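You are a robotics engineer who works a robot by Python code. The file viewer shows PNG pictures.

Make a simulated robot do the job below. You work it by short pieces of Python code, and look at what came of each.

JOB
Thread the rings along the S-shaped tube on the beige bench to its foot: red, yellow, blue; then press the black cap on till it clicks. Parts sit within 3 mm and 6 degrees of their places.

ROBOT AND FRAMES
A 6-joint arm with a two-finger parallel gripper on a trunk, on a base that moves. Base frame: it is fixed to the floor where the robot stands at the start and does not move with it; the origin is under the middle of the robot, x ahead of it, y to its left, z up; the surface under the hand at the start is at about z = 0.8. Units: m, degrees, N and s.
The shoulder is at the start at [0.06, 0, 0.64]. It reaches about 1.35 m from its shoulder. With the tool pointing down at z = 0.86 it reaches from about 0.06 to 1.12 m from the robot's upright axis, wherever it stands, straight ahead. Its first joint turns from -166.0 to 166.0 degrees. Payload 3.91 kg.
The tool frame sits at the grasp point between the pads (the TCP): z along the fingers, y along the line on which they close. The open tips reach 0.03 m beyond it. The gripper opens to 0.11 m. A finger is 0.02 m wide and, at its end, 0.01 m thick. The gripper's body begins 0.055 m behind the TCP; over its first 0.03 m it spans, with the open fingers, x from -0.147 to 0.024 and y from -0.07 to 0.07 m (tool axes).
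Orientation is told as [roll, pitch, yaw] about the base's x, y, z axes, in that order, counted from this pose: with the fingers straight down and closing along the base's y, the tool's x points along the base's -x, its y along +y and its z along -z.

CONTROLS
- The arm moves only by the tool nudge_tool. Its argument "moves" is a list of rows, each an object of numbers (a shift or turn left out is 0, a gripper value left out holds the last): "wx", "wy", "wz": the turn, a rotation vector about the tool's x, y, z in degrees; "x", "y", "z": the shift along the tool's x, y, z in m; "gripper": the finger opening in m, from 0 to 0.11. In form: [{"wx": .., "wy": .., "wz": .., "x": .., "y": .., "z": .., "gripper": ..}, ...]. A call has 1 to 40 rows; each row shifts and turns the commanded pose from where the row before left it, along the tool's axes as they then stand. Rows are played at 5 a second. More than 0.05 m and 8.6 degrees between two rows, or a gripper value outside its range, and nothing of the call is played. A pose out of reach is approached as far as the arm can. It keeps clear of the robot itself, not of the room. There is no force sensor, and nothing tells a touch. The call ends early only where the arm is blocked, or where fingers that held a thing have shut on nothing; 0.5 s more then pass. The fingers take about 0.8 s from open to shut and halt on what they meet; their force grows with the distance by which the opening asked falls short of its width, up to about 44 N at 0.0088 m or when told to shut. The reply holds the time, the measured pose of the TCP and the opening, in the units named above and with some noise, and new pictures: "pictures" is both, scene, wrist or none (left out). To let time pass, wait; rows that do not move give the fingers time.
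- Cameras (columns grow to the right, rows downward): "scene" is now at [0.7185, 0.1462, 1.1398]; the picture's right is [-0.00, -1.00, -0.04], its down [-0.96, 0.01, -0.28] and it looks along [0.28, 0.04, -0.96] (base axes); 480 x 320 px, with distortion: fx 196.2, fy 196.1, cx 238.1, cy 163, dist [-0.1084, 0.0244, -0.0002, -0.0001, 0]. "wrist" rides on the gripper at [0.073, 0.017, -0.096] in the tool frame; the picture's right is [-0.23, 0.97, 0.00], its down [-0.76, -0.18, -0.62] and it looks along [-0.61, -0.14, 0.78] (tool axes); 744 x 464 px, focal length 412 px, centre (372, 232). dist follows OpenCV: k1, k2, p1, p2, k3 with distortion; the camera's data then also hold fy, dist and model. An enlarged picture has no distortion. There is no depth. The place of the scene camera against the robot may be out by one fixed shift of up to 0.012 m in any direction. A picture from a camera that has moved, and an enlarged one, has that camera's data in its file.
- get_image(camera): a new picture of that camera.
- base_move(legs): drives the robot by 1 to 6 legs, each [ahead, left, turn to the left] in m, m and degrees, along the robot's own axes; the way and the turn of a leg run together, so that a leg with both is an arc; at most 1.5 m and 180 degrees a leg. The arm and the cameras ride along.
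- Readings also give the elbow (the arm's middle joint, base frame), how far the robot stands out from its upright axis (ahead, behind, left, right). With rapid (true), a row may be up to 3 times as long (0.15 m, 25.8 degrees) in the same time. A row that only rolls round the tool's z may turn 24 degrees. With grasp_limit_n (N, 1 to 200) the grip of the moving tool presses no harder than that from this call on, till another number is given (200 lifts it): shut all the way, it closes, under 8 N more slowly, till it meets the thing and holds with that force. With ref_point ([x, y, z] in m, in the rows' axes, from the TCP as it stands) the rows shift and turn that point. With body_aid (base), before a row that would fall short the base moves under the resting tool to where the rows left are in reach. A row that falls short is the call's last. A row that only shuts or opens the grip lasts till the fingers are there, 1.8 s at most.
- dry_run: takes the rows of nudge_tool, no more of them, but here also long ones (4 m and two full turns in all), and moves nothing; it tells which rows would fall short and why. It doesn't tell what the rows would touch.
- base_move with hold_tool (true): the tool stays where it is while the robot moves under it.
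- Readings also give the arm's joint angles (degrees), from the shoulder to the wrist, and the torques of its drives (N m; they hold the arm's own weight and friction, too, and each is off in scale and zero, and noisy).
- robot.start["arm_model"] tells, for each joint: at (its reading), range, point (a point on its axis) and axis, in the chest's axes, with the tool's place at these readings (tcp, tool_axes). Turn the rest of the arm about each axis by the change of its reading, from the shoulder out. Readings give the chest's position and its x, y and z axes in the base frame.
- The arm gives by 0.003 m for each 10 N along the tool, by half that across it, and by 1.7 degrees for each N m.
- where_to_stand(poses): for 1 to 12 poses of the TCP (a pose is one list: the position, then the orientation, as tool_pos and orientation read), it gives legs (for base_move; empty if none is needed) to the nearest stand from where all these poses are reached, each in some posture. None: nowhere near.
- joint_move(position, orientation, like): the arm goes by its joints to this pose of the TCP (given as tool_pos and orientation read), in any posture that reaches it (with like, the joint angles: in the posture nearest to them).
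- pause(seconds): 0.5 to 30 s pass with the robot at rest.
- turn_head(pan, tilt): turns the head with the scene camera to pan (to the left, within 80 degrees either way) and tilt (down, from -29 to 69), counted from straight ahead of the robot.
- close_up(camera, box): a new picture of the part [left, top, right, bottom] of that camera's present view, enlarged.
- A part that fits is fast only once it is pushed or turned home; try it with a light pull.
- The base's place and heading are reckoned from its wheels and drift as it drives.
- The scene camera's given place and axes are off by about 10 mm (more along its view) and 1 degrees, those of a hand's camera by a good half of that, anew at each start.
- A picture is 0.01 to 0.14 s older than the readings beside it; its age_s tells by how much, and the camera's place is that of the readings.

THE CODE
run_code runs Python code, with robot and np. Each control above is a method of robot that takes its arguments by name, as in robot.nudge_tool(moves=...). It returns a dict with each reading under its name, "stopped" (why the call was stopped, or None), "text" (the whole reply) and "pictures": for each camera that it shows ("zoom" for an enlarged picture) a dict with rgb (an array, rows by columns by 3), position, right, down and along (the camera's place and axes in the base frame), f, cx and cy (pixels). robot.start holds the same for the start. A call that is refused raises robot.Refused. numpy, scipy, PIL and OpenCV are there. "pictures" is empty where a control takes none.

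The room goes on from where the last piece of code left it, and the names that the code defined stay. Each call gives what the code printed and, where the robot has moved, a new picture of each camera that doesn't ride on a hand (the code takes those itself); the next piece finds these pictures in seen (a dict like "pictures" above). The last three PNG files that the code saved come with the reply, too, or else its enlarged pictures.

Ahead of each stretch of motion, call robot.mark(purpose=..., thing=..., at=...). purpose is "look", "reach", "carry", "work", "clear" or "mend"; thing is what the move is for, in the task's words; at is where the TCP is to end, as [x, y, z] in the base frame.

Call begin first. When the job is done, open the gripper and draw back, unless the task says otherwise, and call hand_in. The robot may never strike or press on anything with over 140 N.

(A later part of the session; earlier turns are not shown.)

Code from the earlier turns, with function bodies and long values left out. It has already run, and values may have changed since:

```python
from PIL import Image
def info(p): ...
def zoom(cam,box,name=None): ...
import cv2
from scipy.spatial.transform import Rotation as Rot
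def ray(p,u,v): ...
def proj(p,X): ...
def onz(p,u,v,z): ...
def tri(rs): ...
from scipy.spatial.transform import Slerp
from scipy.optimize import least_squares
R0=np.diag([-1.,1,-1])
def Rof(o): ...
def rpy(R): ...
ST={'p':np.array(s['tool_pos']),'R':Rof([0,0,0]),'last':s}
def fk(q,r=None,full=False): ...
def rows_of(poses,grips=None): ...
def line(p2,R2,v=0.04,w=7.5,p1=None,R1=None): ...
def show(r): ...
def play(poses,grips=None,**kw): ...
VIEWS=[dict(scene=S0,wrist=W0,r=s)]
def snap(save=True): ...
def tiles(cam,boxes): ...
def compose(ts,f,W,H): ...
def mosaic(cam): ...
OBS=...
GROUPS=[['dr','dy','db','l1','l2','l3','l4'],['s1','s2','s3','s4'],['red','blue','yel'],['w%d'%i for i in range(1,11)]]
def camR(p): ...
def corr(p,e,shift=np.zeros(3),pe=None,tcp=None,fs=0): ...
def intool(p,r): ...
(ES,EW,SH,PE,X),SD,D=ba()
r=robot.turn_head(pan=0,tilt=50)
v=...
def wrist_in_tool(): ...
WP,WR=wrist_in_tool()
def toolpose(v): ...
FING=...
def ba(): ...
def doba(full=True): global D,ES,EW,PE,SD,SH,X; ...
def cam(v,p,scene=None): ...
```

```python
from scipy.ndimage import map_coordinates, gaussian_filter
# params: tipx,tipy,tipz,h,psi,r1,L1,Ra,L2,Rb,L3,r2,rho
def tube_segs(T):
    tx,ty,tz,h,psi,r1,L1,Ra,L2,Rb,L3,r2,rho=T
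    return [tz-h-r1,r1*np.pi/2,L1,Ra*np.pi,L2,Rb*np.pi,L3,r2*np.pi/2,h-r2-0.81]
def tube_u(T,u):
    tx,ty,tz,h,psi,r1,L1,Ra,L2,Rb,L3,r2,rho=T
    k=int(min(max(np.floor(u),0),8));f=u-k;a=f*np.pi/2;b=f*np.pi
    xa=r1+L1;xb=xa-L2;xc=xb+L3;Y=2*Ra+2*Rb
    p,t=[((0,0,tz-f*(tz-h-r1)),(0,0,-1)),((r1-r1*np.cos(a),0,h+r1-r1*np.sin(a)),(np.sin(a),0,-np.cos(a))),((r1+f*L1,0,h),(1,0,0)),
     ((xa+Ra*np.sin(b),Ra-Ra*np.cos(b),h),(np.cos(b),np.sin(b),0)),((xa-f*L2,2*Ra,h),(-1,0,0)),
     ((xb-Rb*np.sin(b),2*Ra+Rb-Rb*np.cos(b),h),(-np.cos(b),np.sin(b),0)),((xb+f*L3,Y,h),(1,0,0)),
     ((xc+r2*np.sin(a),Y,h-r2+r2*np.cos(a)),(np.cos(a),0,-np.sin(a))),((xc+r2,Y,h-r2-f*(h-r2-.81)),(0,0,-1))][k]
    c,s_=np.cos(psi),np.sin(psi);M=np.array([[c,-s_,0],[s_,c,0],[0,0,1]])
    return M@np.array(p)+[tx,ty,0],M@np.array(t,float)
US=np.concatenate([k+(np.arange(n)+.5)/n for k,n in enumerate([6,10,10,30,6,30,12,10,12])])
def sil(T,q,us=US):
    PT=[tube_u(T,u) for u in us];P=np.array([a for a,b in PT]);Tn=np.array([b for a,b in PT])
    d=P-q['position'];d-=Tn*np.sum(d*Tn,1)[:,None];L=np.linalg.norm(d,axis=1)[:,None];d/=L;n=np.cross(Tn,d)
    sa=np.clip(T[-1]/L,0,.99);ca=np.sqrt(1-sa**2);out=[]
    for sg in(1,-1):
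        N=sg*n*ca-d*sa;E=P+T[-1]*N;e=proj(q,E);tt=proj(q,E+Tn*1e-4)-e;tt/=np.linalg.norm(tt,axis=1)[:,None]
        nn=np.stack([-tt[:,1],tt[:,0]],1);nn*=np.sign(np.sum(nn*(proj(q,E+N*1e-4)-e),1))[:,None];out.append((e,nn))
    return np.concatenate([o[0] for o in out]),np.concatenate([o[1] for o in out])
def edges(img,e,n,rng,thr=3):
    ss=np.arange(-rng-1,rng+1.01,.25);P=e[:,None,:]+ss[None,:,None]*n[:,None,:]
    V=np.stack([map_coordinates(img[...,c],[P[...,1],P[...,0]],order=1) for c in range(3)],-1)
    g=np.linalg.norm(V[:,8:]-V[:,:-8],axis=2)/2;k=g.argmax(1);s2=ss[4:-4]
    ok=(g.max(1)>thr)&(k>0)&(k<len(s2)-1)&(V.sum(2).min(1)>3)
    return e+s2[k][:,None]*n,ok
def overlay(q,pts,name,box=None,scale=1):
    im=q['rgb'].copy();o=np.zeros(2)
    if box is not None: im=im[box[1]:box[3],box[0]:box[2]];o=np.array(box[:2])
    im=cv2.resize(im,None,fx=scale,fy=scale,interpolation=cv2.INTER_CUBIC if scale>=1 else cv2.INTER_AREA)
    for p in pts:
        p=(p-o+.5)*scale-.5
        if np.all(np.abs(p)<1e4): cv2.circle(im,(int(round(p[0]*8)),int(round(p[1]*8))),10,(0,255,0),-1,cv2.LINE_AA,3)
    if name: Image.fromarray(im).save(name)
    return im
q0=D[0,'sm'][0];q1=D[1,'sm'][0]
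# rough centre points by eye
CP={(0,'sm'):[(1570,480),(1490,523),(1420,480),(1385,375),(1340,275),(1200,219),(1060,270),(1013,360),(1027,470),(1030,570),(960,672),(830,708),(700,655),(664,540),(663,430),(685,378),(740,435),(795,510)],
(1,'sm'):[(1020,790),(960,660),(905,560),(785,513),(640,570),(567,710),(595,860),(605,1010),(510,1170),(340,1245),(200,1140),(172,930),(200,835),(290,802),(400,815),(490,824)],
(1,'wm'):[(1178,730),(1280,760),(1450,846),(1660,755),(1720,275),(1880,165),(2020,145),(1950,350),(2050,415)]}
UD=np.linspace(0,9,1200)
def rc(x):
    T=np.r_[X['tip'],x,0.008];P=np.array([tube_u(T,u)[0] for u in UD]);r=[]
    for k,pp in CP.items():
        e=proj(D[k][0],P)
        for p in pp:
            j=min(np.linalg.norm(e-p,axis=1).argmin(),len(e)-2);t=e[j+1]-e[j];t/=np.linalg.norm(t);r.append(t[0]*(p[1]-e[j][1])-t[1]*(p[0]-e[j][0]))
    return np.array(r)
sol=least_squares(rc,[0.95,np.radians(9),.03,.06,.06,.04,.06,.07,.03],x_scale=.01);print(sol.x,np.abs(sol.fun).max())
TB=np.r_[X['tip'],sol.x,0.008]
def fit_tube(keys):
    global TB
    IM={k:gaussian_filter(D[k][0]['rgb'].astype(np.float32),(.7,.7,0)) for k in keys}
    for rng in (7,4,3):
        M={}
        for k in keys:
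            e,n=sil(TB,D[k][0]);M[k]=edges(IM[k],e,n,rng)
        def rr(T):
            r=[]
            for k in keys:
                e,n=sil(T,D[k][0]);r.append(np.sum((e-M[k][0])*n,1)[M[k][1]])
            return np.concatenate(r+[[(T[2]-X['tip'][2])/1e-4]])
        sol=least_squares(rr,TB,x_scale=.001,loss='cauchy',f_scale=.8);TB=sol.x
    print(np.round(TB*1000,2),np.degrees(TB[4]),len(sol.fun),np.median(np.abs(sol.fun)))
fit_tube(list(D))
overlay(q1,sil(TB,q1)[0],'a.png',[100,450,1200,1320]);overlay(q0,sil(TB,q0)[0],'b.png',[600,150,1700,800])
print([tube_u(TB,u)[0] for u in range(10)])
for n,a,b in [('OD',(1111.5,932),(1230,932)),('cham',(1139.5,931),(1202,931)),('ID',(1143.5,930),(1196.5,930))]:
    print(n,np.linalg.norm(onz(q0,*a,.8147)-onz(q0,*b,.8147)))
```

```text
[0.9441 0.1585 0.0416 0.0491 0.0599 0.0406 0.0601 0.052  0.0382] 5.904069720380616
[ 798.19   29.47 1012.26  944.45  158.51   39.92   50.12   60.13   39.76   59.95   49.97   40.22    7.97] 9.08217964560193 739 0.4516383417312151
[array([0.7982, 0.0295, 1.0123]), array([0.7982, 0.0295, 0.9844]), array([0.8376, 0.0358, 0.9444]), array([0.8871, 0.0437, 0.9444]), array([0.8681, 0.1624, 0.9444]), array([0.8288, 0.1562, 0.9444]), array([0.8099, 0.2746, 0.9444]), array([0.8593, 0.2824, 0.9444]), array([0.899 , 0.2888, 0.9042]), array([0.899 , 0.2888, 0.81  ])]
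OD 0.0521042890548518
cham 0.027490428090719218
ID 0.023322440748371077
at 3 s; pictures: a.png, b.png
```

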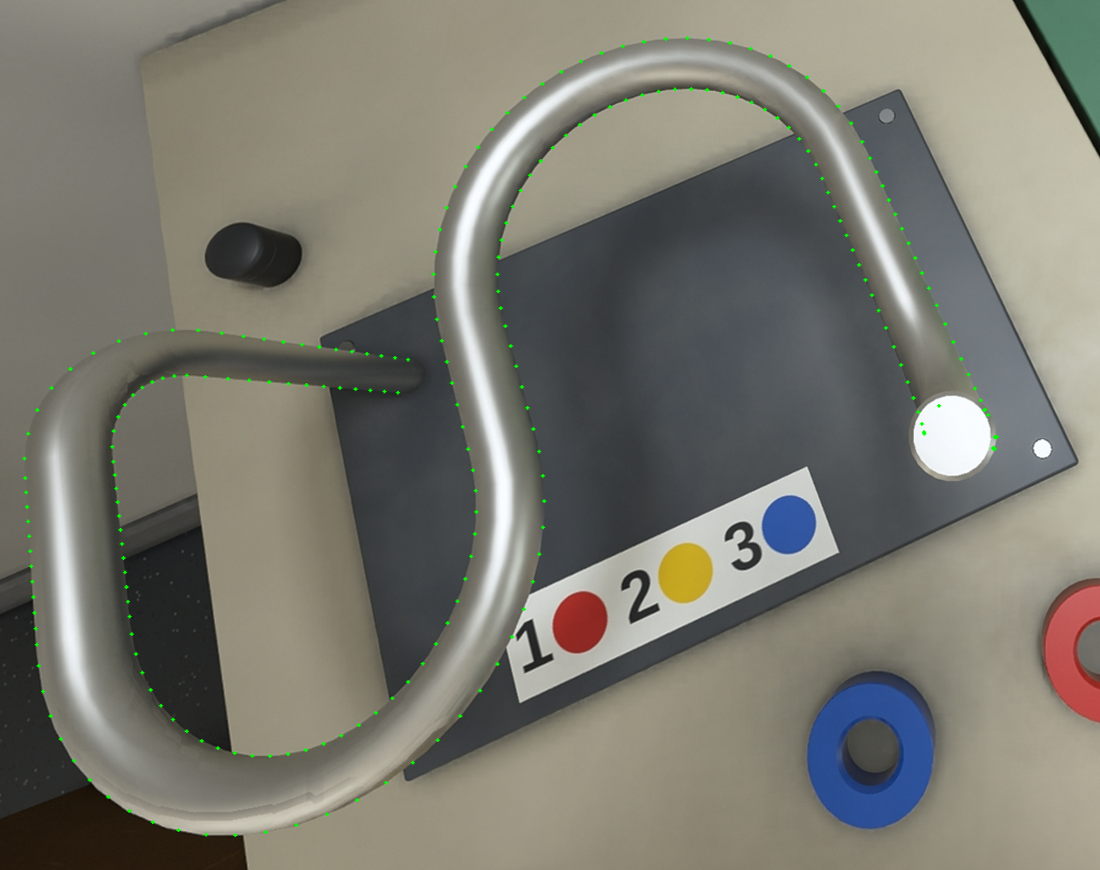

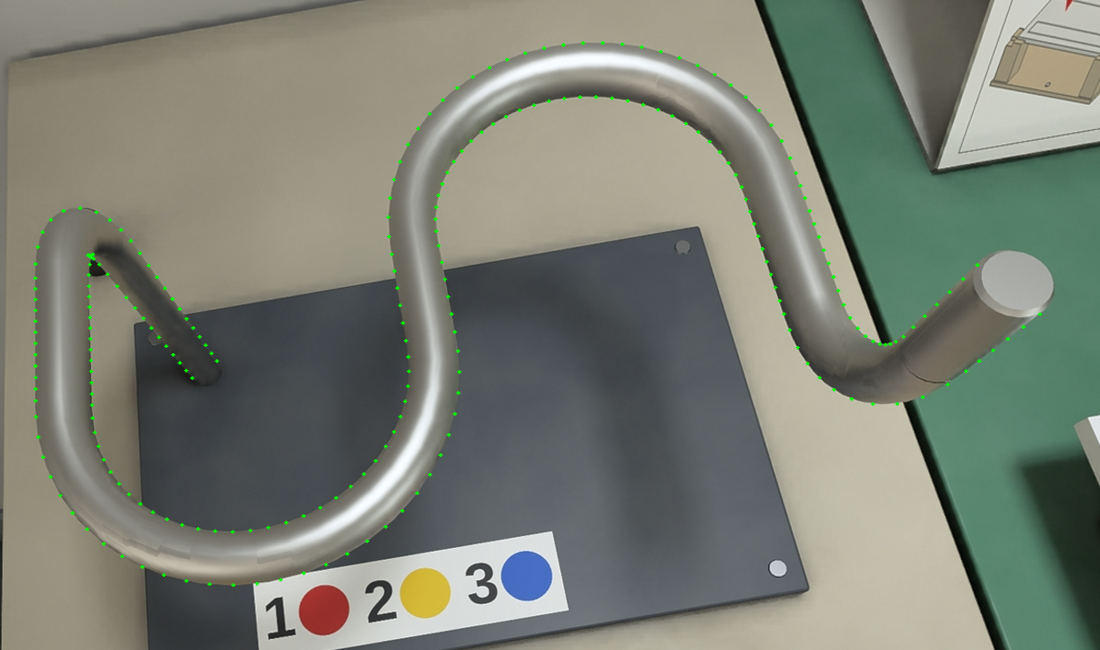

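```python
from scipy.ndimage import gaussian_filter1d
def Rz(a): return Rot.from_euler('z',a,degrees=True).as_matrix()
def Ry(a): return Rot.from_euler('y',a,degrees=True).as_matrix()
def Rx(a): return Rot.from_euler('x',a,degrees=True).as_matrix()
def boxes(g):
    t=np.radians(29.5);al=np.array([np.sin(t),0,np.cos(t)]);up=np.array([-np.cos(t),0,np.sin(t)]);piv=np.array([-.0844,.002,-.129]);I=np.eye(3)
    return {'head':(piv+al*.058+up*.011,np.stack([al,[0,1,0],up],1),[.056,.045,.03]),
     'neck':(np.array([-.058,0,-.135]),I,[.058,.04,.04]),
     'palm':(np.array([0,0,-.095]),I,[.024,.07,.04]),
     'wrist':(np.array([0,0,-.18]),I,[.05,.055,.08]),
     'wcam':(WP-WR[:,2]*.012,WR,[.035,.022,.016]),
     'f+':(np.array([0,g/2+.008,-.0125]),I,[.01,.008,.0425]),'f-':(np.array([0,-g/2-.008,-.0125]),I,[.01,.008,.0425])}
CORN=np.array([[a,b,c] for a in(-1,1) for b in(-1,1) for c in(-1,1)])
def clear(poses,grips,extra=None):
    TP=np.array([tube_u(TB,u)[0] for u in np.linspace(0,9,300)]);rad=np.full(300,.008)
    keep=TP[:,2]<TB[2]-.007;TP=TP[keep];rad=rad[keep]
    a=np.linspace(0,6.28,16);TP=np.r_[TP,TB[:3]+.008*np.c_[np.cos(a),np.sin(a),0*a],np.linspace(X['w1'],X['w6'],20)];rad=np.r_[rad,np.zeros(36)]
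    out={};low={}
    if np.isscalar(grips): grips=[grips]*len(poses)
    for i,((p,R),g) in enumerate(zip(poses,grips)):
        L=(TP-p)@R
        for n,(c,A,h) in boxes(g).items():
            d=np.abs((L-c)@A)-h;sd=(np.linalg.norm(np.maximum(d,0),axis=1)+np.minimum(d.max(1),0)-rad).min()
            if n not in out or sd*1e3<out[n][0]: out[n]=(round(float(sd*1e3),1),i)
            z=((c+(CORN*h)@A.T)@R.T+p)[:,2].min();low[n]=min(low.get(n,9),round(float(z),4))
    print(' clear',out);print(' low',low)
IDX=[0,1,3,4,5,6]
def ik(p,R,q0):
    def f(x):
        q=np.zeros(7);q[IDX]=x;a,B=fk(q);return np.r_[(a-p)*5,Rot.from_matrix(B@R.T).as_rotvec()]
    so=least_squares(f,np.array(q0)[IDX],method='lm');q=np.zeros(7);q[IDX]=so.x;return q,np.abs(so.fun).max()
def joints(poses,q0=None,verbose=False):
    q=np.array(ST['last']['joint angles'] if q0 is None else q0);Q=[];E=[]
    for p,R in poses:
        q,e=ik(p,R,q);Q.append(q);E.append(e)
    Q=np.array(Q);print(' qmin',np.round(Q.min(0)),'qmax',np.round(Q.max(0)),'maxstep',np.round(np.abs(np.diff(Q,axis=0)).max(0)) if len(Q)>1 else 0,'err',round(max(E),4))
    if verbose: print(np.round(Q))
    return Q
def retime(dense,v,w,ease=(2,2)):
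    P=np.array([p for p,R in dense]);Rs=Rot.from_matrix([R for p,R in dense])
    vv=np.broadcast_to(v,len(P))
    c=np.maximum(np.linalg.norm(np.diff(P,axis=0),axis=1)/vv[1:],np.degrees((Rs[:-1].inv()*Rs[1:]).magnitude())/w)+1e-9
    S=np.r_[0,np.cumsum(c)];n=max(1,int(np.ceil(S[-1])))
    while True:
        k=np.arange(n);st=np.minimum(1,np.minimum((k+1)/(ease[0]+1),(n-k)/(ease[1]+1)))
        if st.sum()>=S[-1]: break
        n+=1
    t=np.minimum(np.cumsum(st)/st.sum()*S[-1],S[-1]);sl=Slerp(S,Rs)
    return [(np.array([np.interp(a,S,P[:,j]) for j in range(3)]),sl(a).as_matrix()) for a in t]
def densify(wps,v,w,blend):
    dense=[wps[0]];V=[np.broadcast_to(v,len(wps)-1)[0]]
    for (a,b),vi in zip(zip(wps[:-1],wps[1:]),np.broadcast_to(v,len(wps)-1)):
        l=line(b[0],b[1],vi/12,w/12,np.array(a[0],float),a[1]);dense+=l;V+=[vi]*len(l)
    if blend and len(wps)>2:
        P=np.array([p for p,R in dense]);Q=Rot.from_matrix([R for p,R in dense]).as_quat()
        for i in range(1,len(Q)):
            if Q[i]@Q[i-1]<0: Q[i]*=-1
        A=np.c_[P,Q];m=int(blend*12*4)+1;A=np.pad(A,((m,m),(0,0)),mode='reflect',reflect_type='odd');A=gaussian_filter1d(A,blend*12,axis=0)[m:-m]
        dense=[(a[:3],Rot.from_quat(a[3:]).as_matrix()) for a in A];V=gaussian_filter1d(np.array(V,float),blend*12,mode='nearest')
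    return dense,np.array(V)
def path(wps,v=0.035,w=7.5,blend=.6,start=None,ease=(2,2)):
    dense,V=densify([start or (ST['p'],ST['R'])]+list(wps),v,w,blend);return retime(dense,V,w,ease)
PSI=np.degrees(TB[4]);ZT=0.7987
def pick_pose(c,yaw,lean=20):
    R=Rof([0,-lean,yaw]);return np.array([c[0],c[1],ZT+.008])-R[:,2]*0.028,R
pp,Rp=pick_pose(X['red'],0);print(pp,Rp)
pre=(pp-Rp[:,2]*0.055,Rp)
P1=path([pre]);print(len(P1));clear(P1,.11);Q=joints(P1);clear([(pp,Rp)],.08)
# trial of the carry along the S
def Fof(u,roll=0,dyaw=0):
    k=int(min(np.floor(u),8));f=u-k
    yaw={3:180*f,4:180,5:180-180*f}.get(k,0);pit={0:90,1:90-90*f,7:90*f,8:90}.get(k,0)
    return Rz(PSI+yaw+dyaw)@Ry(pit)@Rx(-roll)
def sm(x): x=np.clip(x,0,1);return x*x*(3-2*x)
tr=[]
for u in np.linspace(2,8.4,70):
    R=Fof(u,95*sm((u-6)/2.0),-12*sm(u-3)*sm(6-u))@Ry(-20*sm((u-6)/2))@R0
    tr.append((tube_u(TB,u)[0]-R[:,2]*.022,R))
clear(tr,.052);Q=joints(tr,Q[-1]);print(np.round(Q[::3]))
print('table edge',onz(D[2,'sm'][0],633,752,ZT),onz(q0,610,212,ZT),onz(q0,1335,86,ZT),'plate',onz(q0,734,475,.809))
```

```text
[ 0.6907 -0.0011  0.833 ] [[-0.9397  0.      0.342 ]
 [ 0.      1.      0.    ]
 [-0.342   0.     -0.9397]]
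9
 clear {'head': (44.0, 6), 'neck': (41.1, 7), 'palm': (108.0, 5), 'wrist': (100.8, 6), 'wcam': (186.0, 8), 'f+': (106.6, 4), 'f-': (77.7, 8)}
 low {'head': 0.9156, 'neck': 0.974, 'palm': 0.9282, 'wrist': 0.9616, 'wcam': 0.9267, 'f+': 0.8531, 'f-': 0.8531}
 qmin [-5. -3.  0. 85. -1. 49. -0.] qmax [  0.   2.   0. 114.   0.  92.  20.] maxstep [1. 1. 0. 5. 0. 7. 3.] err 0.0
 clear {'head': (24.9, 0), 'neck': (26.5, 0), 'palm': (88.8, 0), 'wrist': (92.6, 0), 'wcam': (157.0, 0), 'f+': (136.3, 0), 'f-': (90.6, 0)}
 low {'head': 0.8639, 'neck': 0.9223, 'palm': 0.8765, 'wrist': 0.9099, 'wcam': 0.875, 'f+': 0.8014, 'f-': 0.8014}
 clear {'head': (23.6, 42), 'neck': (58.7, 0), 'palm': (12.2, 0), 'wrist': (53.7, 0), 'wcam': (33.1, 11), 'f+': (12.6, 20), 'f-': (12.6, 34)}
 low {'head': 0.7988, 'neck': 0.7975, 'palm': 0.8703, 'wrist': 0.8613, 'wcam': 0.9533, 'f+': 0.8544, 'f-': 0.8544}
 qmin [ -33.   13.    0.   61.  -69.   81. -166.] qmax [ -3.  37.   0.  85.  -0. 102.  22.] maxstep [ 1.  3.  0.  3.  6.  6. 17.] err 0.0
[[  -3.   18.    0.   78.   -0.   83.   -7.]
 [  -3.   20.    0.   76.   -0.   84.   -6.]
 [  -3.   21.    0.   74.   -0.   85.   -6.]
 [  -3.   23.    0.   72.   -0.   85.   -6.]
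 [  -3.   26.    0.   67.   -0.   87.  -26.]
 [  -6.   30.    0.   61.   -0.   89.  -70.]
 [  -9.   29.    0.   62.   -0.   89. -111.]
 [ -11.   24.    0.   70.   -0.   86. -157.]
 [ -11.   22.    0.   73.   -0.   85. -166.]
 [ -11.   21.    0.   75.   -0.   85. -166.]
 [ -11.   20.    0.   76.   -0.   84. -166.]
 [ -12.   18.    0.   79.   -0.   83. -155.]
 [ -14.   14.    0.   85.   -0.   82. -105.]
 [ -18.   14.    0.   84.   -0.   82.  -56.]
 [ -20.   18.    0.   78.   -0.   83.   -7.]
 [ -21.   21.    0.   74.   -2.   85.   12.]
 [ -23.   23.    0.   73.  -13.   85.   15.]
 [ -27.   25.    0.   72.  -29.   87.   19.]
 [ -31.   27.    0.   73.  -48.   90.   22.]
 [ -32.   33.    0.   69.  -60.  101.   -2.]
 [ -33.   35.    0.   71.  -68.  101.  -29.]
 [ -33.   35.    0.   71.  -68.   99.  -54.]
 [ -32.   37.    0.   70.  -65.  100.  -67.]
 [ -32.   37.    0.   72.  -65.   99.  -65.]]
table edge [0.5451 0.3526 0.7987] [1.1371 0.4465 0.7987] [ 1.2117 -0.0288  0.7987] plate [0.9304 0.3334 0.809 ]
at 3 s; pictures: none, as the robot has not moved
```

```python
robot.mark(purpose='reach',thing='red ring',at=pp.tolist())
r=play(P1,[0.078]*len(P1))
def fullsnap():
    v=snap(False);v['sm']=mosaic('scene');v['wm']=mosaic('wrist');return v
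v=fullsnap()
def circ(c,n,r,N=36):
    n=np.array(n,float);n/=np.linalg.norm(n);a=np.cross(n,[0.1,1,0.05]);a/=np.linalg.norm(a);b=np.cross(n,a);t=np.arange(N)*2*np.pi/N
    return np.array(c)+r*(np.outer(np.cos(t),a)+np.outer(np.sin(t),b))
def vis(q,P):
    P=np.atleast_2d(P);return proj(q,P[(P-q['position'])@q['along']>.005])
def ov_all(v,sc=.7,extra=None):
    for c,n in(('sm','a.png'),('wm','b.png')):
        q=cam(v,c);P=np.concatenate([circ(X[k],[0,0,1],r_) for k in('red','blue','yel') for r_ in(.026,.014)]+[np.array(list(X.values()))]) if extra is None else extra
        us=[u for u in US if (tube_u(TB,u)[0]-q['position'])@q['along']>.015]
        overlay(q,np.r_[vis(q,P),sil(TB,q,us)[0]] if us else vis(q,P),n,None,sc)
ov_all(v,1)
```

```text
t 6.1 stopped None pos [0.6701, -0.0002, 0.8861] ori [0.1, -19.9, -0.1] grip 0.0781
   err mm [-1.7  0.9  1.4] deg [ 0.09  0.1  -0.07] q [0.0, -3.5, 0.0, 114.6, 0.0, 48.9, 0.1] tau [1.02, -24.93, 0.34, -20.31, 0.15, -0.43, -0.01]
at 6 s; pictures: scene
```

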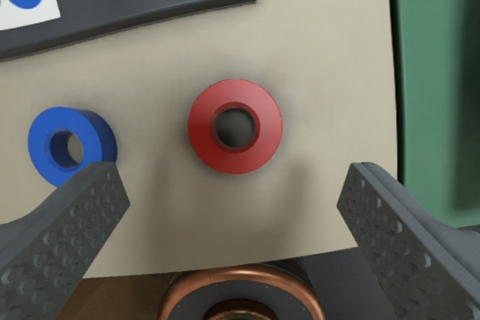

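View /workdir/runs/start0/a.png

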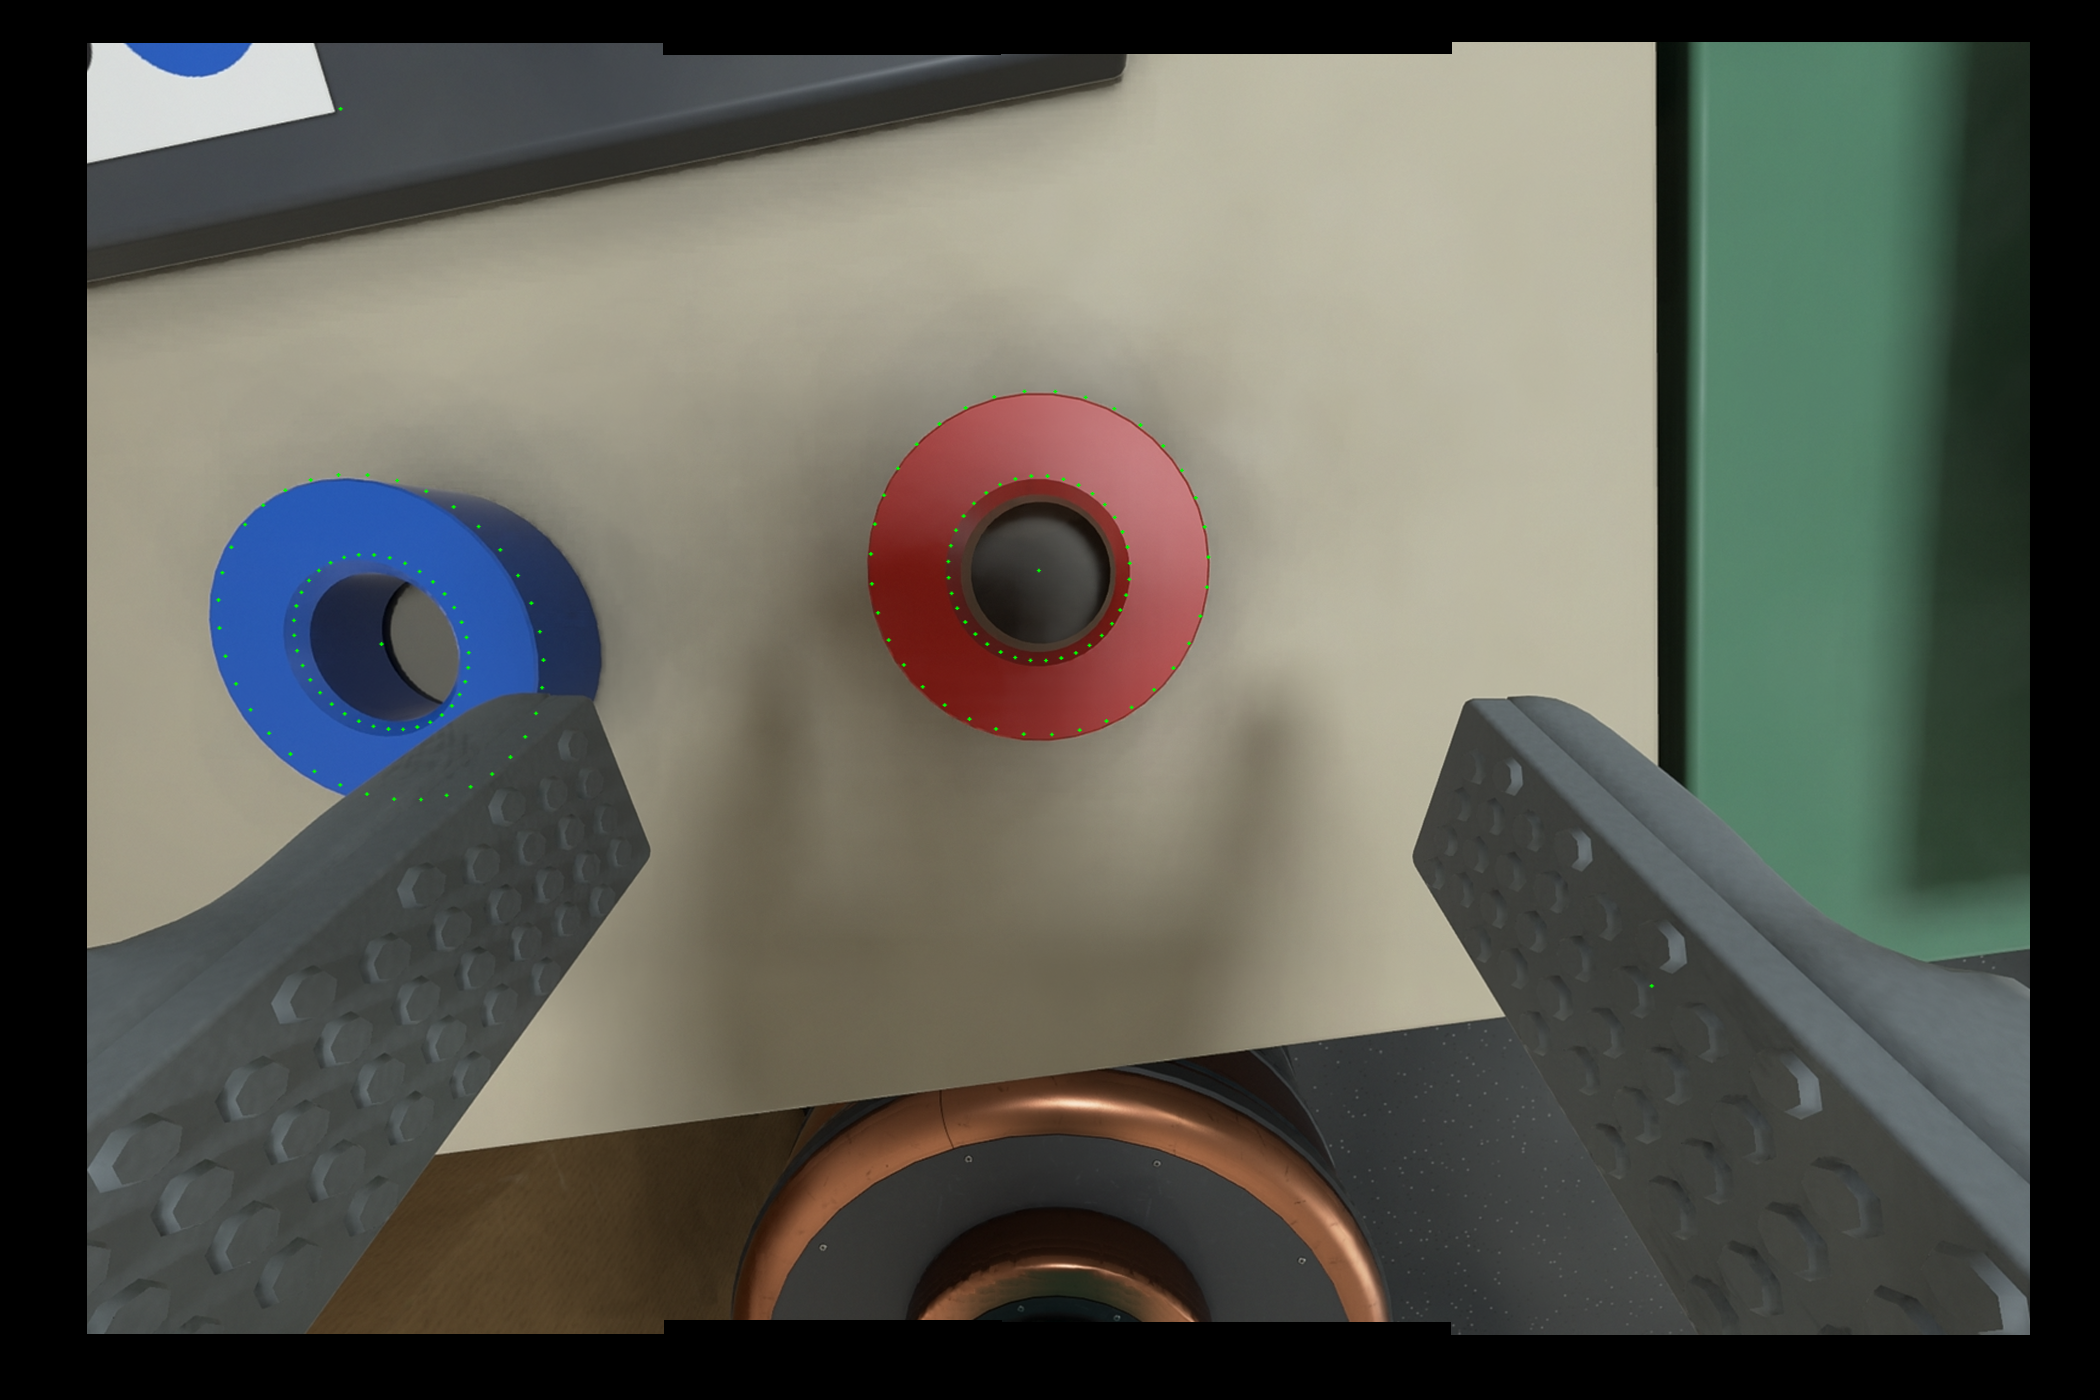

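View /workdir/runs/start0/b.png

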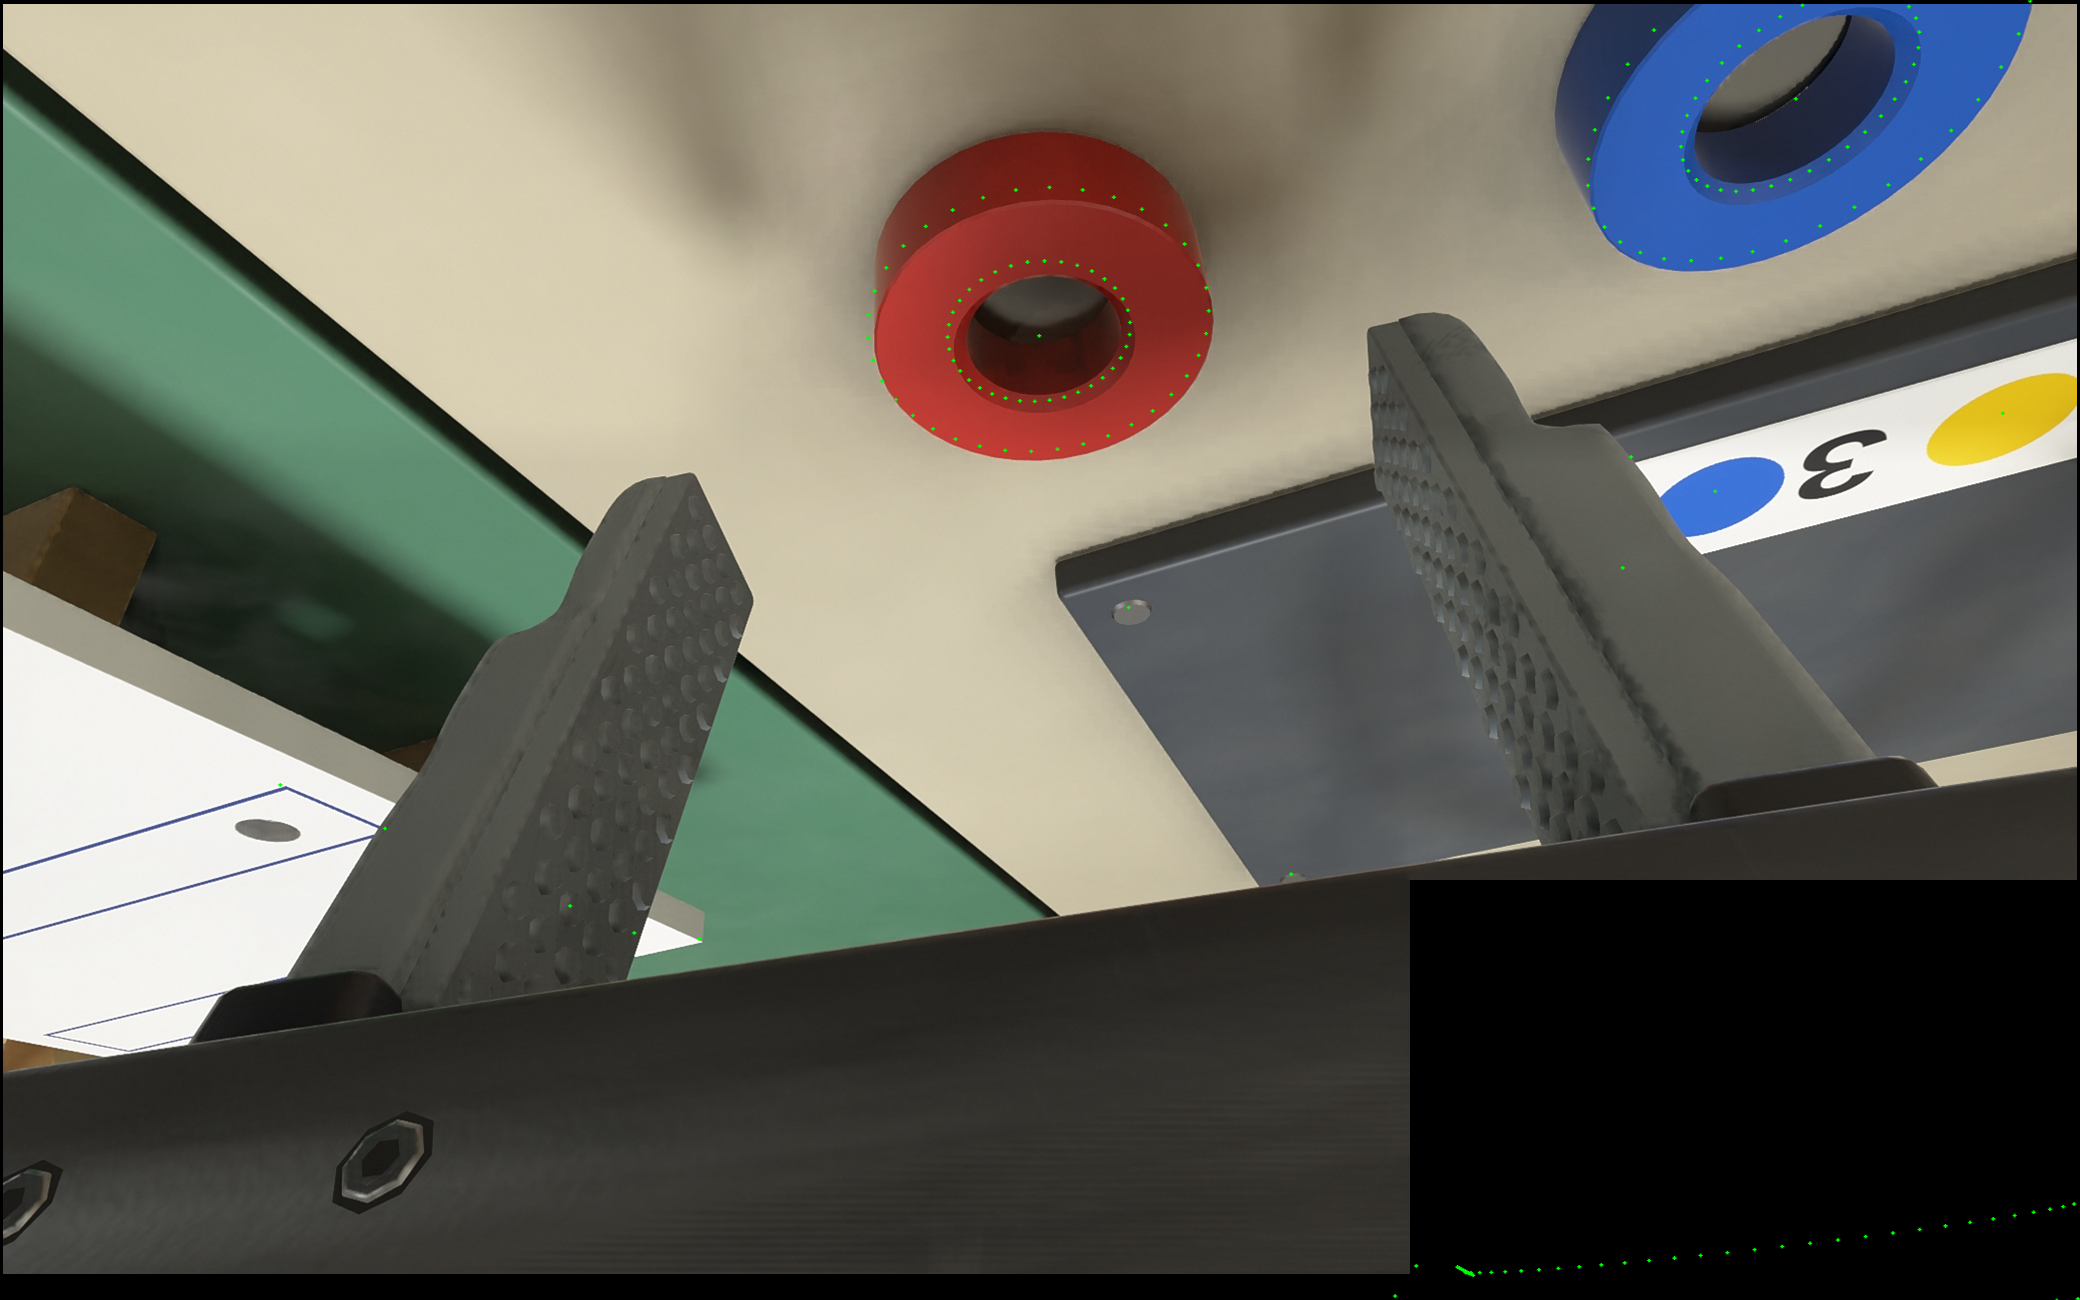

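```python
def blur(q): return gaussian_filter(q['rgb'].astype(np.float32),(.8,.8,0))
def fit_circle(q,c,r,im=None,rngs=(14,6,3)):
    im=blur(q) if im is None else im;x=np.array([c[0],c[1],r])
    def en(x):
        cc=[x[0],x[1],c[2]];e=proj(q,circ(cc,[0,0,1],x[2],72));t=np.roll(e,-1,0)-np.roll(e,1,0);t/=np.linalg.norm(t,axis=1)[:,None];return e,np.c_[-t[:,1],t[:,0]]
    for rng in rngs:
        m,ok=edges(im,*en(x),rng,1.5)
        def f(x): e,n=en(x);return np.sum((e-m)*n,1)[ok]
        so=least_squares(f,x,x_scale=1e-3,loss='cauchy',f_scale=rng/5);x=so.x
    return proj(q,[x[0],x[1],c[2]])[0],x,int(ok.sum()),float(np.median(np.abs(so.fun)))
OBS[3,'sm']=dict(red=(1039,572),blue=(374,649),l1=(335,111))
OBS[3,'wm']=dict(red=(1043.5,348),blue=(1798,111),s1=(1131.5,614),db=(1718,499),dy=(2005,421),w10=(287,788),w1=(702,941))
for (i,c),o in OBS.items():
    q=cam(VIEWS[i],c);im=blur(q)
    for n in o:
        if n in('red','blue','yel','dr','dy','db'):
            u,x,k,m=fit_circle(q,onz(q,*o[n],X[n][2]),.014 if len(n)>2 else .0122,im,(4,3,2) if i==3 else (2,2))
            print(i,c,n,np.round(u-o[n],1),round(x[2]*1e3,2),k,round(m,2));o[n]=tuple(u)
import inspect
PEP=(.0004,.05)
def ba():
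    names=sorted({n for o in OBS.values() for n in o if sum(n in oo for oo in OBS.values())>1})
    X0=np.array([tri([ray(VIEWS[i][c],*o[n]) for (i,c),o in OBS.items() if n in o])[0] for n in names])
    vs=sorted({i for i,c in OBS});TP={i:toolpose(VIEWS[i]) for i in vs}
    def unpack(x):
        return x[:6],x[6:12],x[12:21],dict(zip(vs,x[21:21+6*len(vs)].reshape(-1,6))),dict(zip(names,x[21+6*len(vs):].reshape(-1,3)))
    def res(x,det=False):
        es,ew,sh,pe,X=unpack(x);r=[];D={}
        for (i,c),o in OBS.items():
            s_=(sh[:3]+TP[i][1]@sh[3:6]) if c=='sm' else np.zeros(3)
            q=corr(VIEWS[i][c],es if c=='sm' else ew,s_,pe[i],TP[i][0])
            ns=[n for n in o if n in X];e=proj(q,np.array([X[n] for n in ns]))-np.array([o[n] for n in ns]);r.append(e.ravel()/0.7);D[i,c]=(q,dict(zip(ns,np.round(np.linalg.norm(e,axis=1),1).tolist())))
            if (i,c) in FING:
                q=corr(VIEWS[i][c],es if c=='sm' else ew,s_)
                P=np.array([[a*(.01+sh[6]),b*(VIEWS[i]['r']['grip_width']/2+sh[7]),.03+sh[8]] for _,(a,b) in FING[i,c]])@TP[i][1].T+TP[i][0]
                e=proj(q,P)-np.array([u for u,_ in FING[i,c]]);r.append(e.ravel()/2.5);D[i,c][1]['fing']=np.round(e,1).tolist()
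        r+= [es[:3]/.008,es[3:]/np.radians(.8),ew[:3]/.005,ew[3:]/np.radians(.5),sh[:6]/.006,sh[6:]/.0007]
        for i in vs: r+=[pe[i][:3]/PEP[0],pe[i][3:]/np.radians(PEP[1])]
        for g in GROUPS:
            z=np.array([X[n][2] for n in g if n in X]);r.append((z-z.mean())/.0003)
        return D if det else np.concatenate(r)
    sol=least_squares(res,np.concatenate([np.zeros(21+6*len(vs)),X0.ravel()]),x_scale=1e-3,loss='soft_l1',f_scale=2)
    sd=np.sqrt(np.diag(np.linalg.inv(sol.jac.T@sol.jac)))
    return unpack(sol.x),unpack(sd),res(sol.x,True)
FING[3,'sm']=[((593,696),(-1,1)),((652,853),(1,1)),((1466,699),(-1,-1)),((1411,858),(1,-1))]
FING[3,'wm']=[((694,471),(1,-1)),((755,601),(-1,-1)),((1366,327),(1,1)),((1375,488),(-1,1))]
doba(False);print({i:np.round(p[:3]*1e3,2) for i,p in PE.items()})
fit_tube([k for k in D if k[0]<3])
q=D[3,'wm'][0]
# ring thickness from the lower edge
for th in (.014,.015,.016,.017,.018): print(th,proj(q,circ(X['red']-[0,0,th],[0,0,1],.026,360))[:,1].min(),'seen 131')
q=D[3,'sm'][0]
for z,r_ in ((.0025,.012),(.0135,.0117)): print(fit_circle(q,X['red']-[0,0,z],r_,None,(4,3,2)))
```

```text
0 sm red [-0.6 -1.4] 13.95 72 0.06
0 sm blue [-0.4 -1.3] 13.91 72 0.03
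0 sm yel [-0.7 -1.9] 13.96 48 0.11
0 sm dr [-0.4 -0.5] 12.37 72 0.12
0 sm dy [-0.2 -0.6] 12.36 72 0.05
0 sm db [-0.4 -0.7] 12.38 72 0.09
0 wm red [-0.4  1.8] 13.95 61 0.12
0 wm blue [-0.3  0.7] 13.92 72 0.12
0 wm yel [-0.5  2. ] 13.93 72 0.14
0 wm dr [-0.2  0.3] 12.34 72 0.03
0 wm dy [-0.1  0.1] 12.36 72 0.03
0 wm db [-0.5  0.3] 12.35 72 0.01
1 sm red [-0.6 -0.4] 13.93 72 0.03
1 sm blue [-0.7 -0. ] 13.93 62 0.2
1 sm dr [-0.4 -0.4] 12.37 72 0.08
1 sm dy [-0.5 -0.2] 12.36 72 0.12
1 sm db [-0.5 -0.5] 12.4 72 0.05
1 wm red [-0.6  1.4] 13.91 72 0.05
1 wm dr [-0.9  0.4] 12.38 72 0.06
1 wm dy [-0.5  0.5] 12.38 72 0.17
1 wm db [-0.6  0.3] 12.39 72 0.2
2 sm red [-0.4  0.5] 13.92 72 0.03
2 sm blue [-0.3  0.5] 13.99 72 0.05
2 sm yel [-1.   1.8] 13.74 65 0.24
2 sm dr [-0.7 -0.5] 12.4 72 0.19
2 sm dy [-1.  -0.4] 12.43 72 0.16
2 sm db [-0.7 -0.4] 12.42 72 0.2
3 sm red [-2.   2.4] 14.2 72 0.21
3 sm blue [-2.4  0.7] 14.15 68 0.22
3 wm red [ 0.9 -0.2] 14.09 66 0.17
3 wm blue [-0.1  2.3] 14.09 68 0.21
3 wm db [-2.8 -0.5] 12.5 57 0.13
3 wm dy [-2.5  0.2] 12.5 62 0.22
ES [-2.5915  5.7399 -5.4684] [-0.9957 -0.3556  0.1496] EW [0.7187 1.422  6.4236] [ 0.1031 -0.0913 -0.0684] [-5.2159 -8.2744  4.9177  0.3854 -0.0354  4.3435 -0.3008  0.701  -0.5204]
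blue [0.6892 0.1044 0.8166] [0.5 0.3 0.8]
dy [0.776  0.1699 0.8113] [0.5 0.4 0.9]
red [ 0.7007 -0.0006  0.8163] [0.5 0.3 0.8]
s1 [0.7859 0.0006 0.8114] [0.6 0.4 0.9]
s2 [0.9679 0.0295 0.8113] [1.  0.5 0.9]
s4 [0.9218 0.3205 0.8111] [0.9 0.8 1. ]
t1 [ 0.6206 -0.1193  0.7991] [0.5 0.6 1.1]
tip [0.7977 0.0301 1.0137] [0.4 0.3 0.8]
yel [0.635  0.2641 0.8166] [0.5 0.5 0.9]
(0, 'sm') {'red': 0.5, 'blue': 0.4, 'yel': 0.2, 'dr': 0.2, 'dy': 0.2, 'db': 0.3, 'l1': 0.2, 'l2': 0.5, 'l3': 0.3, 's1': 0.4, 's2': 0.3, 's3': 0.2, 'tip': 0.4, 'w1': 0.5, 'w2': 0.4, 'w3': 0.3, 't1': 1.0}
(0, 'wm') {'red': 0.4, 'blue': 0.3, 'yel': 0.3, 'dr': 0.4, 'dy': 0.5, 'db': 0.5, 'l1': 0.5, 'l2': 0.5, 'l3': 0.7, 'l4': 0.2, 's1': 0.3, 's2': 0.4}
(1, 'sm') {'red': 0.1, 'blue': 0.1, 'dr': 0.2, 'dy': 0.2, 'db': 0.3, 'l1': 0.3, 'l2': 0.7, 'l3': 0.2, 's1': 0.3, 's2': 0.3, 'tip': 0.4, 'w1': 0.8, 'w2': 1.1, 'w3': 0.2, 'w4': 0.2, 'w5': 0.6, 'w6': 0.8, 'w9': 0.2, 'w10': 0.3, 't1': 0.2, 's4': 1.2}
(1, 'wm') {'red': 0.4, 'dr': 0.2, 'dy': 0.3, 'db': 0.4, 'l1': 0.1, 'l2': 0.7, 'l4': 0.7, 's1': 0.2, 's2': 0.3, 's4': 0.8, 'tip': 0.8, 'w1': 0.6, 'w2': 0.9, 'w3': 0.6, 'w4': 0.4, 'w5': 0.2, 'w6': 1.1, 'w9': 0.2, 'w10': 0.3, 't1': 0.3, 'fing': [[-0.4, -0.2], [1.0, -2.6], [-1.1, 1.1], [-0.9, -1.4]]}
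(2, 'sm') {'red': 0.3, 'blue': 0.5, 'yel': 0.8, 'dr': 0.2, 'dy': 0.3, 'db': 0.3, 'l1': 0.3, 'l3': 0.4, 'l4': 0.6, 's3': 0.2, 'w4': 0.6, 'w5': 0.3, 'w6': 0.8, 't1': 0.9, 'fing': [[-3.1, -7.3], [3.0, 1.3], [9.3, 2.9], [8.3, 2.7]]}
(3, 'sm') {'red': 0.5, 'blue': 0.5, 'l1': 0.3, 'fing': [[-1.5, -1.2], [1.0, -0.8], [-7.5, -1.1], [-6.4, -0.4]]}
(3, 'wm') {'red': 0.4, 'blue': 0.3, 's1': 0.3, 'db': 0.2, 'dy': 0.1, 'w10': 0.3, 'w1': 0.1, 'fing': [[0.5, 0.7], [0.4, -1.7], [-0.1, 1.2], [-0.1, -9.6]]}
{0: array([0.43, 0.2 , 0.04]), 1: array([ 0.44, -0.16,  0.34]), 2: array([-0.56,  0.  , -0.11]), 3: array([-0.34, -0.04, -0.26])}
[ 798.15   29.87 1013.67  945.82  160.38   39.86   50.32   60.14   39.83   59.92   50.08   40.27    7.97] 9.189328674091112 749 0.46254214263428994
0.014 138.9842106438424 seen 131
0.015 134.6921157574244 seen 131
0.016 130.4278425078844 seen 131
0.017 126.19112125665333 seen 131
0.018 121.9816858382776 seen 131
(array([1037.5751,  574.3061]), array([ 0.7007, -0.0007,  0.0121]), 72, 0.05788782000740776)
(array([1040.09  ,  573.6019]), array([ 0.7007, -0.0007,  0.0119]), 72, 0.05112164686697371)
at 6 s; pictures: none, as the robot has not moved
```

```python
ZT=0.8003;PSI=np.degrees(TB[4])
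L=[robot.get_image(camera='wrist')['pictures']['wrist'] for _ in range(4)];print([l['position'] for l in L],v['wrist']['position'],v['wm']['position'])
def sync(r,k=.7):
    ST['p']=ST['p']+k*(np.array(r['tool_pos'])-ST['p'])
sync(ST['last'],.85)
pp,Rp=pick_pose(X['red'],0)
P=path([(pp,Rp)],v=.018,ease=(1,2));clear(P,.078)
r=play(P)
assert not r['stopped']
r=play([(pp,Rp)],[0.0],grasp_limit_n=20)
v=snap()
```

```text
[array([0.5702, 0.0164, 0.9518]), array([0.5702, 0.0164, 0.9518]), array([0.5702, 0.0164, 0.9518]), array([0.5702, 0.0164, 0.9518])] [0.5702 0.0164 0.9518] [0.5702 0.0164 0.9518]
 clear {'head': (24.4, 4), 'neck': (25.9, 4), 'palm': (89.1, 4), 'wrist': (92.1, 4), 'wcam': (157.2, 4), 'f+': (133.2, 1), 'f-': (91.7, 4)}
 low {'head': 0.8655, 'neck': 0.9239, 'palm': 0.8781, 'wrist': 0.9115, 'wcam': 0.8766, 'f+': 0.803, 'f-': 0.803}
t 7.4 stopped None pos [0.6923, 0.0001, 0.8355] ori [0.1, -19.9, -0.1] grip 0.0781
   err mm [1.2 0.7 0.9] deg [ 0.09  0.1  -0.07] q [0.0, 0.2, 0.0, 116.3, 0.0, 43.5, 0.1] tau [1.01, -29.63, -0.1, -20.08, 0.23, -0.5, -0.02]
t 9.2 stopped None pos [0.6911, 0.0012, 0.836] ori [0.0, -19.9, -0.1] grip 0.0503
   err mm [-0.   1.8  1.4] deg [ 0.   0.1 -0.1] q [0.0, 0.1, 0.0, 116.3, 0.0, 43.5, 0.1] tau [1.07, -27.27, -0.26, -19.37, 0.16, -0.47, 0.0]
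at 9 s; pictures: scene, w.png
```

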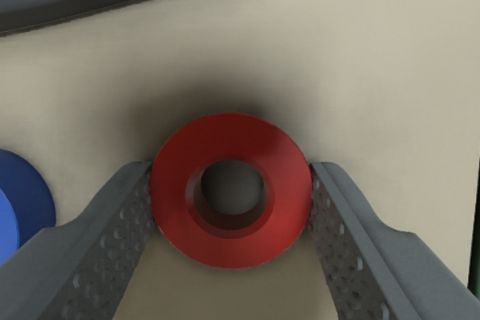

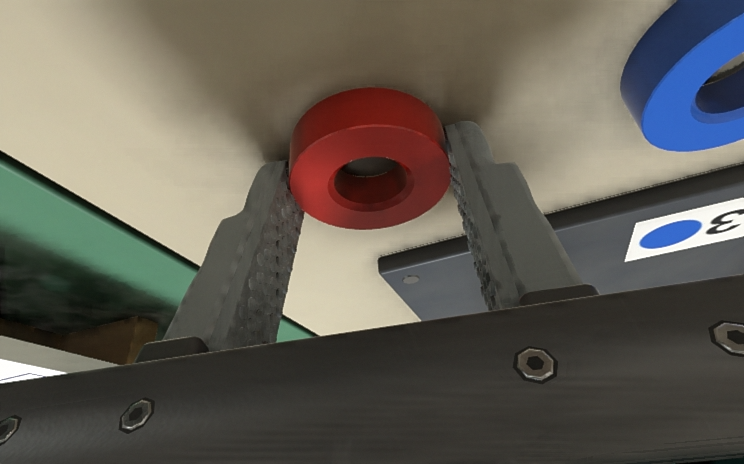

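```python
ST['p']=ST['p']+np.array([.0003,.0007,.0006])
def at(c,R,off=(0,0,.029)): return np.array(c,float)-R@np.array(off),R
TIP=np.array([0.798,0.030,1.0137])
Rt=Rof([0,-20,PSI])
P=path([at([.700,0,.88],Rp),at([.715,.008,1.03],Rof([0,-20,5])),at([.775,.024,1.052],Rt),at(TIP+[0,0,.020],Rt)],v=[.035,.035,.03,.02],blend=.7)
print(len(P));clear(P,.052);joints(P)
print(np.array([p+R[:,2]*.029 for p,R in P]))
robot.mark(purpose='carry',thing='red ring',at=at(TIP-[0,0,.018],Rt)[0].tolist())
r=play(P)
def focus(v,c,rad=.036):
    out=[]
    for name,sc,(W,H) in(('scene',True,(480,320)),('wrist',False,(744,464))):
        q=cam(v,v[name],sc);d=np.array(c)-q['position']
        if d@q['along']<.01: continue
        u=proj(q,c)[0];h=min(H,2*rad*q['f']/(d@q['along']));w_=h*W/H
        if not(-w_/2<u[0]<W+w_/2 and -h/2<u[1]<H+h/2): continue
        x0=np.clip(u[0]-w_/2,0,W-w_);y0=np.clip(u[1]-h/2,0,H-h)
        z=zoom(name,[int(x0),int(y0),int(x0+w_),int(y0+h)]);out.append(cam(v,z,sc))
    return out
def side(ims,name='a.png'):
    H=max(i.shape[0] for i in ims);Image.fromarray(np.concatenate([np.pad(i,((0,H-i.shape[0]),(0,4),(0,0))) for i in ims],1)).save(name)
def ring_pts(q,c,n,N=48):
    # the edges of a ring that face the camera: points, tangents
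    n=n/np.linalg.norm(n);o=q['position'];sg=np.sign((o-c)@n);P=[];T=[];K=[]
    for r_,h,kind in((.014,.008,0),(.026,.0077,0),(.026,-.0077,1)):
        cc=c+sg*h*n;p=circ(cc,n,r_,N);P.append(p);T.append(np.cross(n,p-cc)/r_);K.append(np.sum((o-p)*(p-cc),1)>0 if kind else np.ones(N,bool))
    return np.concatenate(P),np.concatenate(T),np.concatenate(K)
def en_of(q,P,T):
    e=proj(q,P);t=proj(q,P+T*1e-5)-e;t/=np.linalg.norm(t,axis=1)[:,None];return e,np.c_[-t[:,1],t[:,0]]
def fit_ring(qs,c,n,rngs=(20,10,5,3),flat=False):
    n0=np.array(n,float);n0/=np.linalg.norm(n0);a=np.cross(n0,[.1,1,.05]);a/=np.linalg.norm(a);b=np.cross(n0,a)
    x=np.r_[c,0,0];ims=[blur(q) for q in qs];nn=lambda x:(n0+x[3]*30*a+x[4]*30*b)/np.linalg.norm(n0+x[3]*30*a+x[4]*30*b)
    for rng in rngs:
        M=[]
        for q,im in zip(qs,ims):
            P,T,K=ring_pts(q,x[:3],nn(x));m,ok=edges(im,*en_of(q,P,T),rng,1.5);M.append((m,ok&K))
        def f(x):
            r=[x[3:]*(1e6 if flat else 1)]
            for q,(m,ok) in zip(qs,M):
                P,T,K=ring_pts(q,x[:3],nn(x));e,n_=en_of(q,P,T);r.append(np.sum((e-m)*n_,1)[ok])
            return np.concatenate(r)
        so=least_squares(f,x,x_scale=1e-3,loss='cauchy',f_scale=rng/4);x=so.x
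    print(' ring',x[:3],nn(x),'pts',len(so.fun),'med',round(float(np.median(np.abs(so.fun))),2))
    return x[:3],nn(x)
def show_ring(qs,c,n,name='a.png'):
    ims=[]
    for q in qs:
        P,T,K=ring_pts(q,np.array(c),np.array(n,float));us=[u for u in US if (tube_u(TB,u)[0]-q['position'])@q['along']>.015]
        pts=np.r_[vis(q,P[K]),vis(q,circ(TIP,[0,0,1],.007,16))]
        if us: pts=np.r_[pts,sil(TB,q,us)[0]]
        ims.append(overlay(q,pts,None,None,520/q['rgb'].shape[0]))
    side(ims,name)
v=snap(False);tp,tR=toolpose(v);c0=tp+tR[:,2]*.029
qs=focus(v,c0);c,n=fit_ring(qs,c0,[0,0,1]);show_ring(qs,c,n)
print('in tool',tR.T@(c-tp),tR.T@n,'vs tip',c-TIP)
```

```text
12
 clear {'head': (23.6, 0), 'neck': (22.8, 1), 'palm': (92.5, 4), 'wrist': (86.6, 2), 'wcam': (145.5, 11), 'f+': (25.2, 11), 'f-': (25.0, 11)}
 low {'head': 0.8773, 'neck': 0.9357, 'palm': 0.8899, 'wrist': 0.9233, 'wcam': 0.8884, 'f+': 0.8148, 'f-': 0.8148}
 qmin [-1. -2.  0. 86.  0. 44. -8.] qmax [  0.   6.   0. 115.   3.  69.  -0.] maxstep [0. 3. 0. 4. 0. 4. 1.] err 0.0
[[0.7011 0.0001 0.8192]
 [0.7008 0.0001 0.8417]
 [0.701  0.0004 0.8754]
 [0.7031 0.0016 0.9091]
 [0.7063 0.0033 0.9426]
 [0.7097 0.0051 0.9761]
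 [0.7151 0.0075 1.0089]
 [0.7324 0.0126 1.0337]
 [0.7579 0.0194 1.0443]
 [0.7812 0.0256 1.0439]
 [0.7928 0.0286 1.0374]
 [0.798  0.03   1.0337]]
t 10.6 stopped stopped in row 5: the held thing left the tool; the commanded pose is now the measured one pos [0.6957, 0.0019, 0.9557] ori [0.0, -19.7, 1.6] grip 0.0386
   err mm [ -92.5  -26.5 -105.3] deg [-0.03  0.3  -7.59] q [0.0, -2.5, 0.0, 106.0, 0.7, 56.6, -1.8] tau [0.84, -26.75, -0.03, -21.53, 0.1, -0.54, -0.02]
time_s: 10.6
tool_pos: [0.6957, 0.0019, 0.9557]
orientation: [0.0, -19.7, 1.6]
grip_width: 0.0386
joint angles: [0.0, -2.5, 0.0, 106.0, 0.7, 56.6, -1.8]
joint torques: [0.84, -26.75, -0.03, -21.53, 0.1, -0.54, -0.02]
elbow: [0.081, -0.0022, 1.2352]
joints allow a turn about the tool's z of: [170.0, -170.0]
robot x, y, heading: [0.0013, -0.0029, 0.2]
stands out: [0.769, 0.305, 0.305, 0.305]
chest position: [0.062, 0.0013, 0.6395]
chest axes: [[1.0, 0.0, -0.0028], [0.0, 1.0, 0.0], [0.0028, 0.0, 1.0]]
head pan, tilt: [0.8, 29.5]
stopped in row 5: the held thing left the tool; the commanded pose is now the measured one
 ring [0.704  0.0008 0.9299] [ 0.0199 -0.112   0.9935] pts 63 med 0.82
in tool [ 0.0017 -0.0012  0.0277] [-0.3515 -0.1119 -0.9295] vs tip [-0.094  -0.0292 -0.0838]
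at 11 s; pictures: scene, a.png
```

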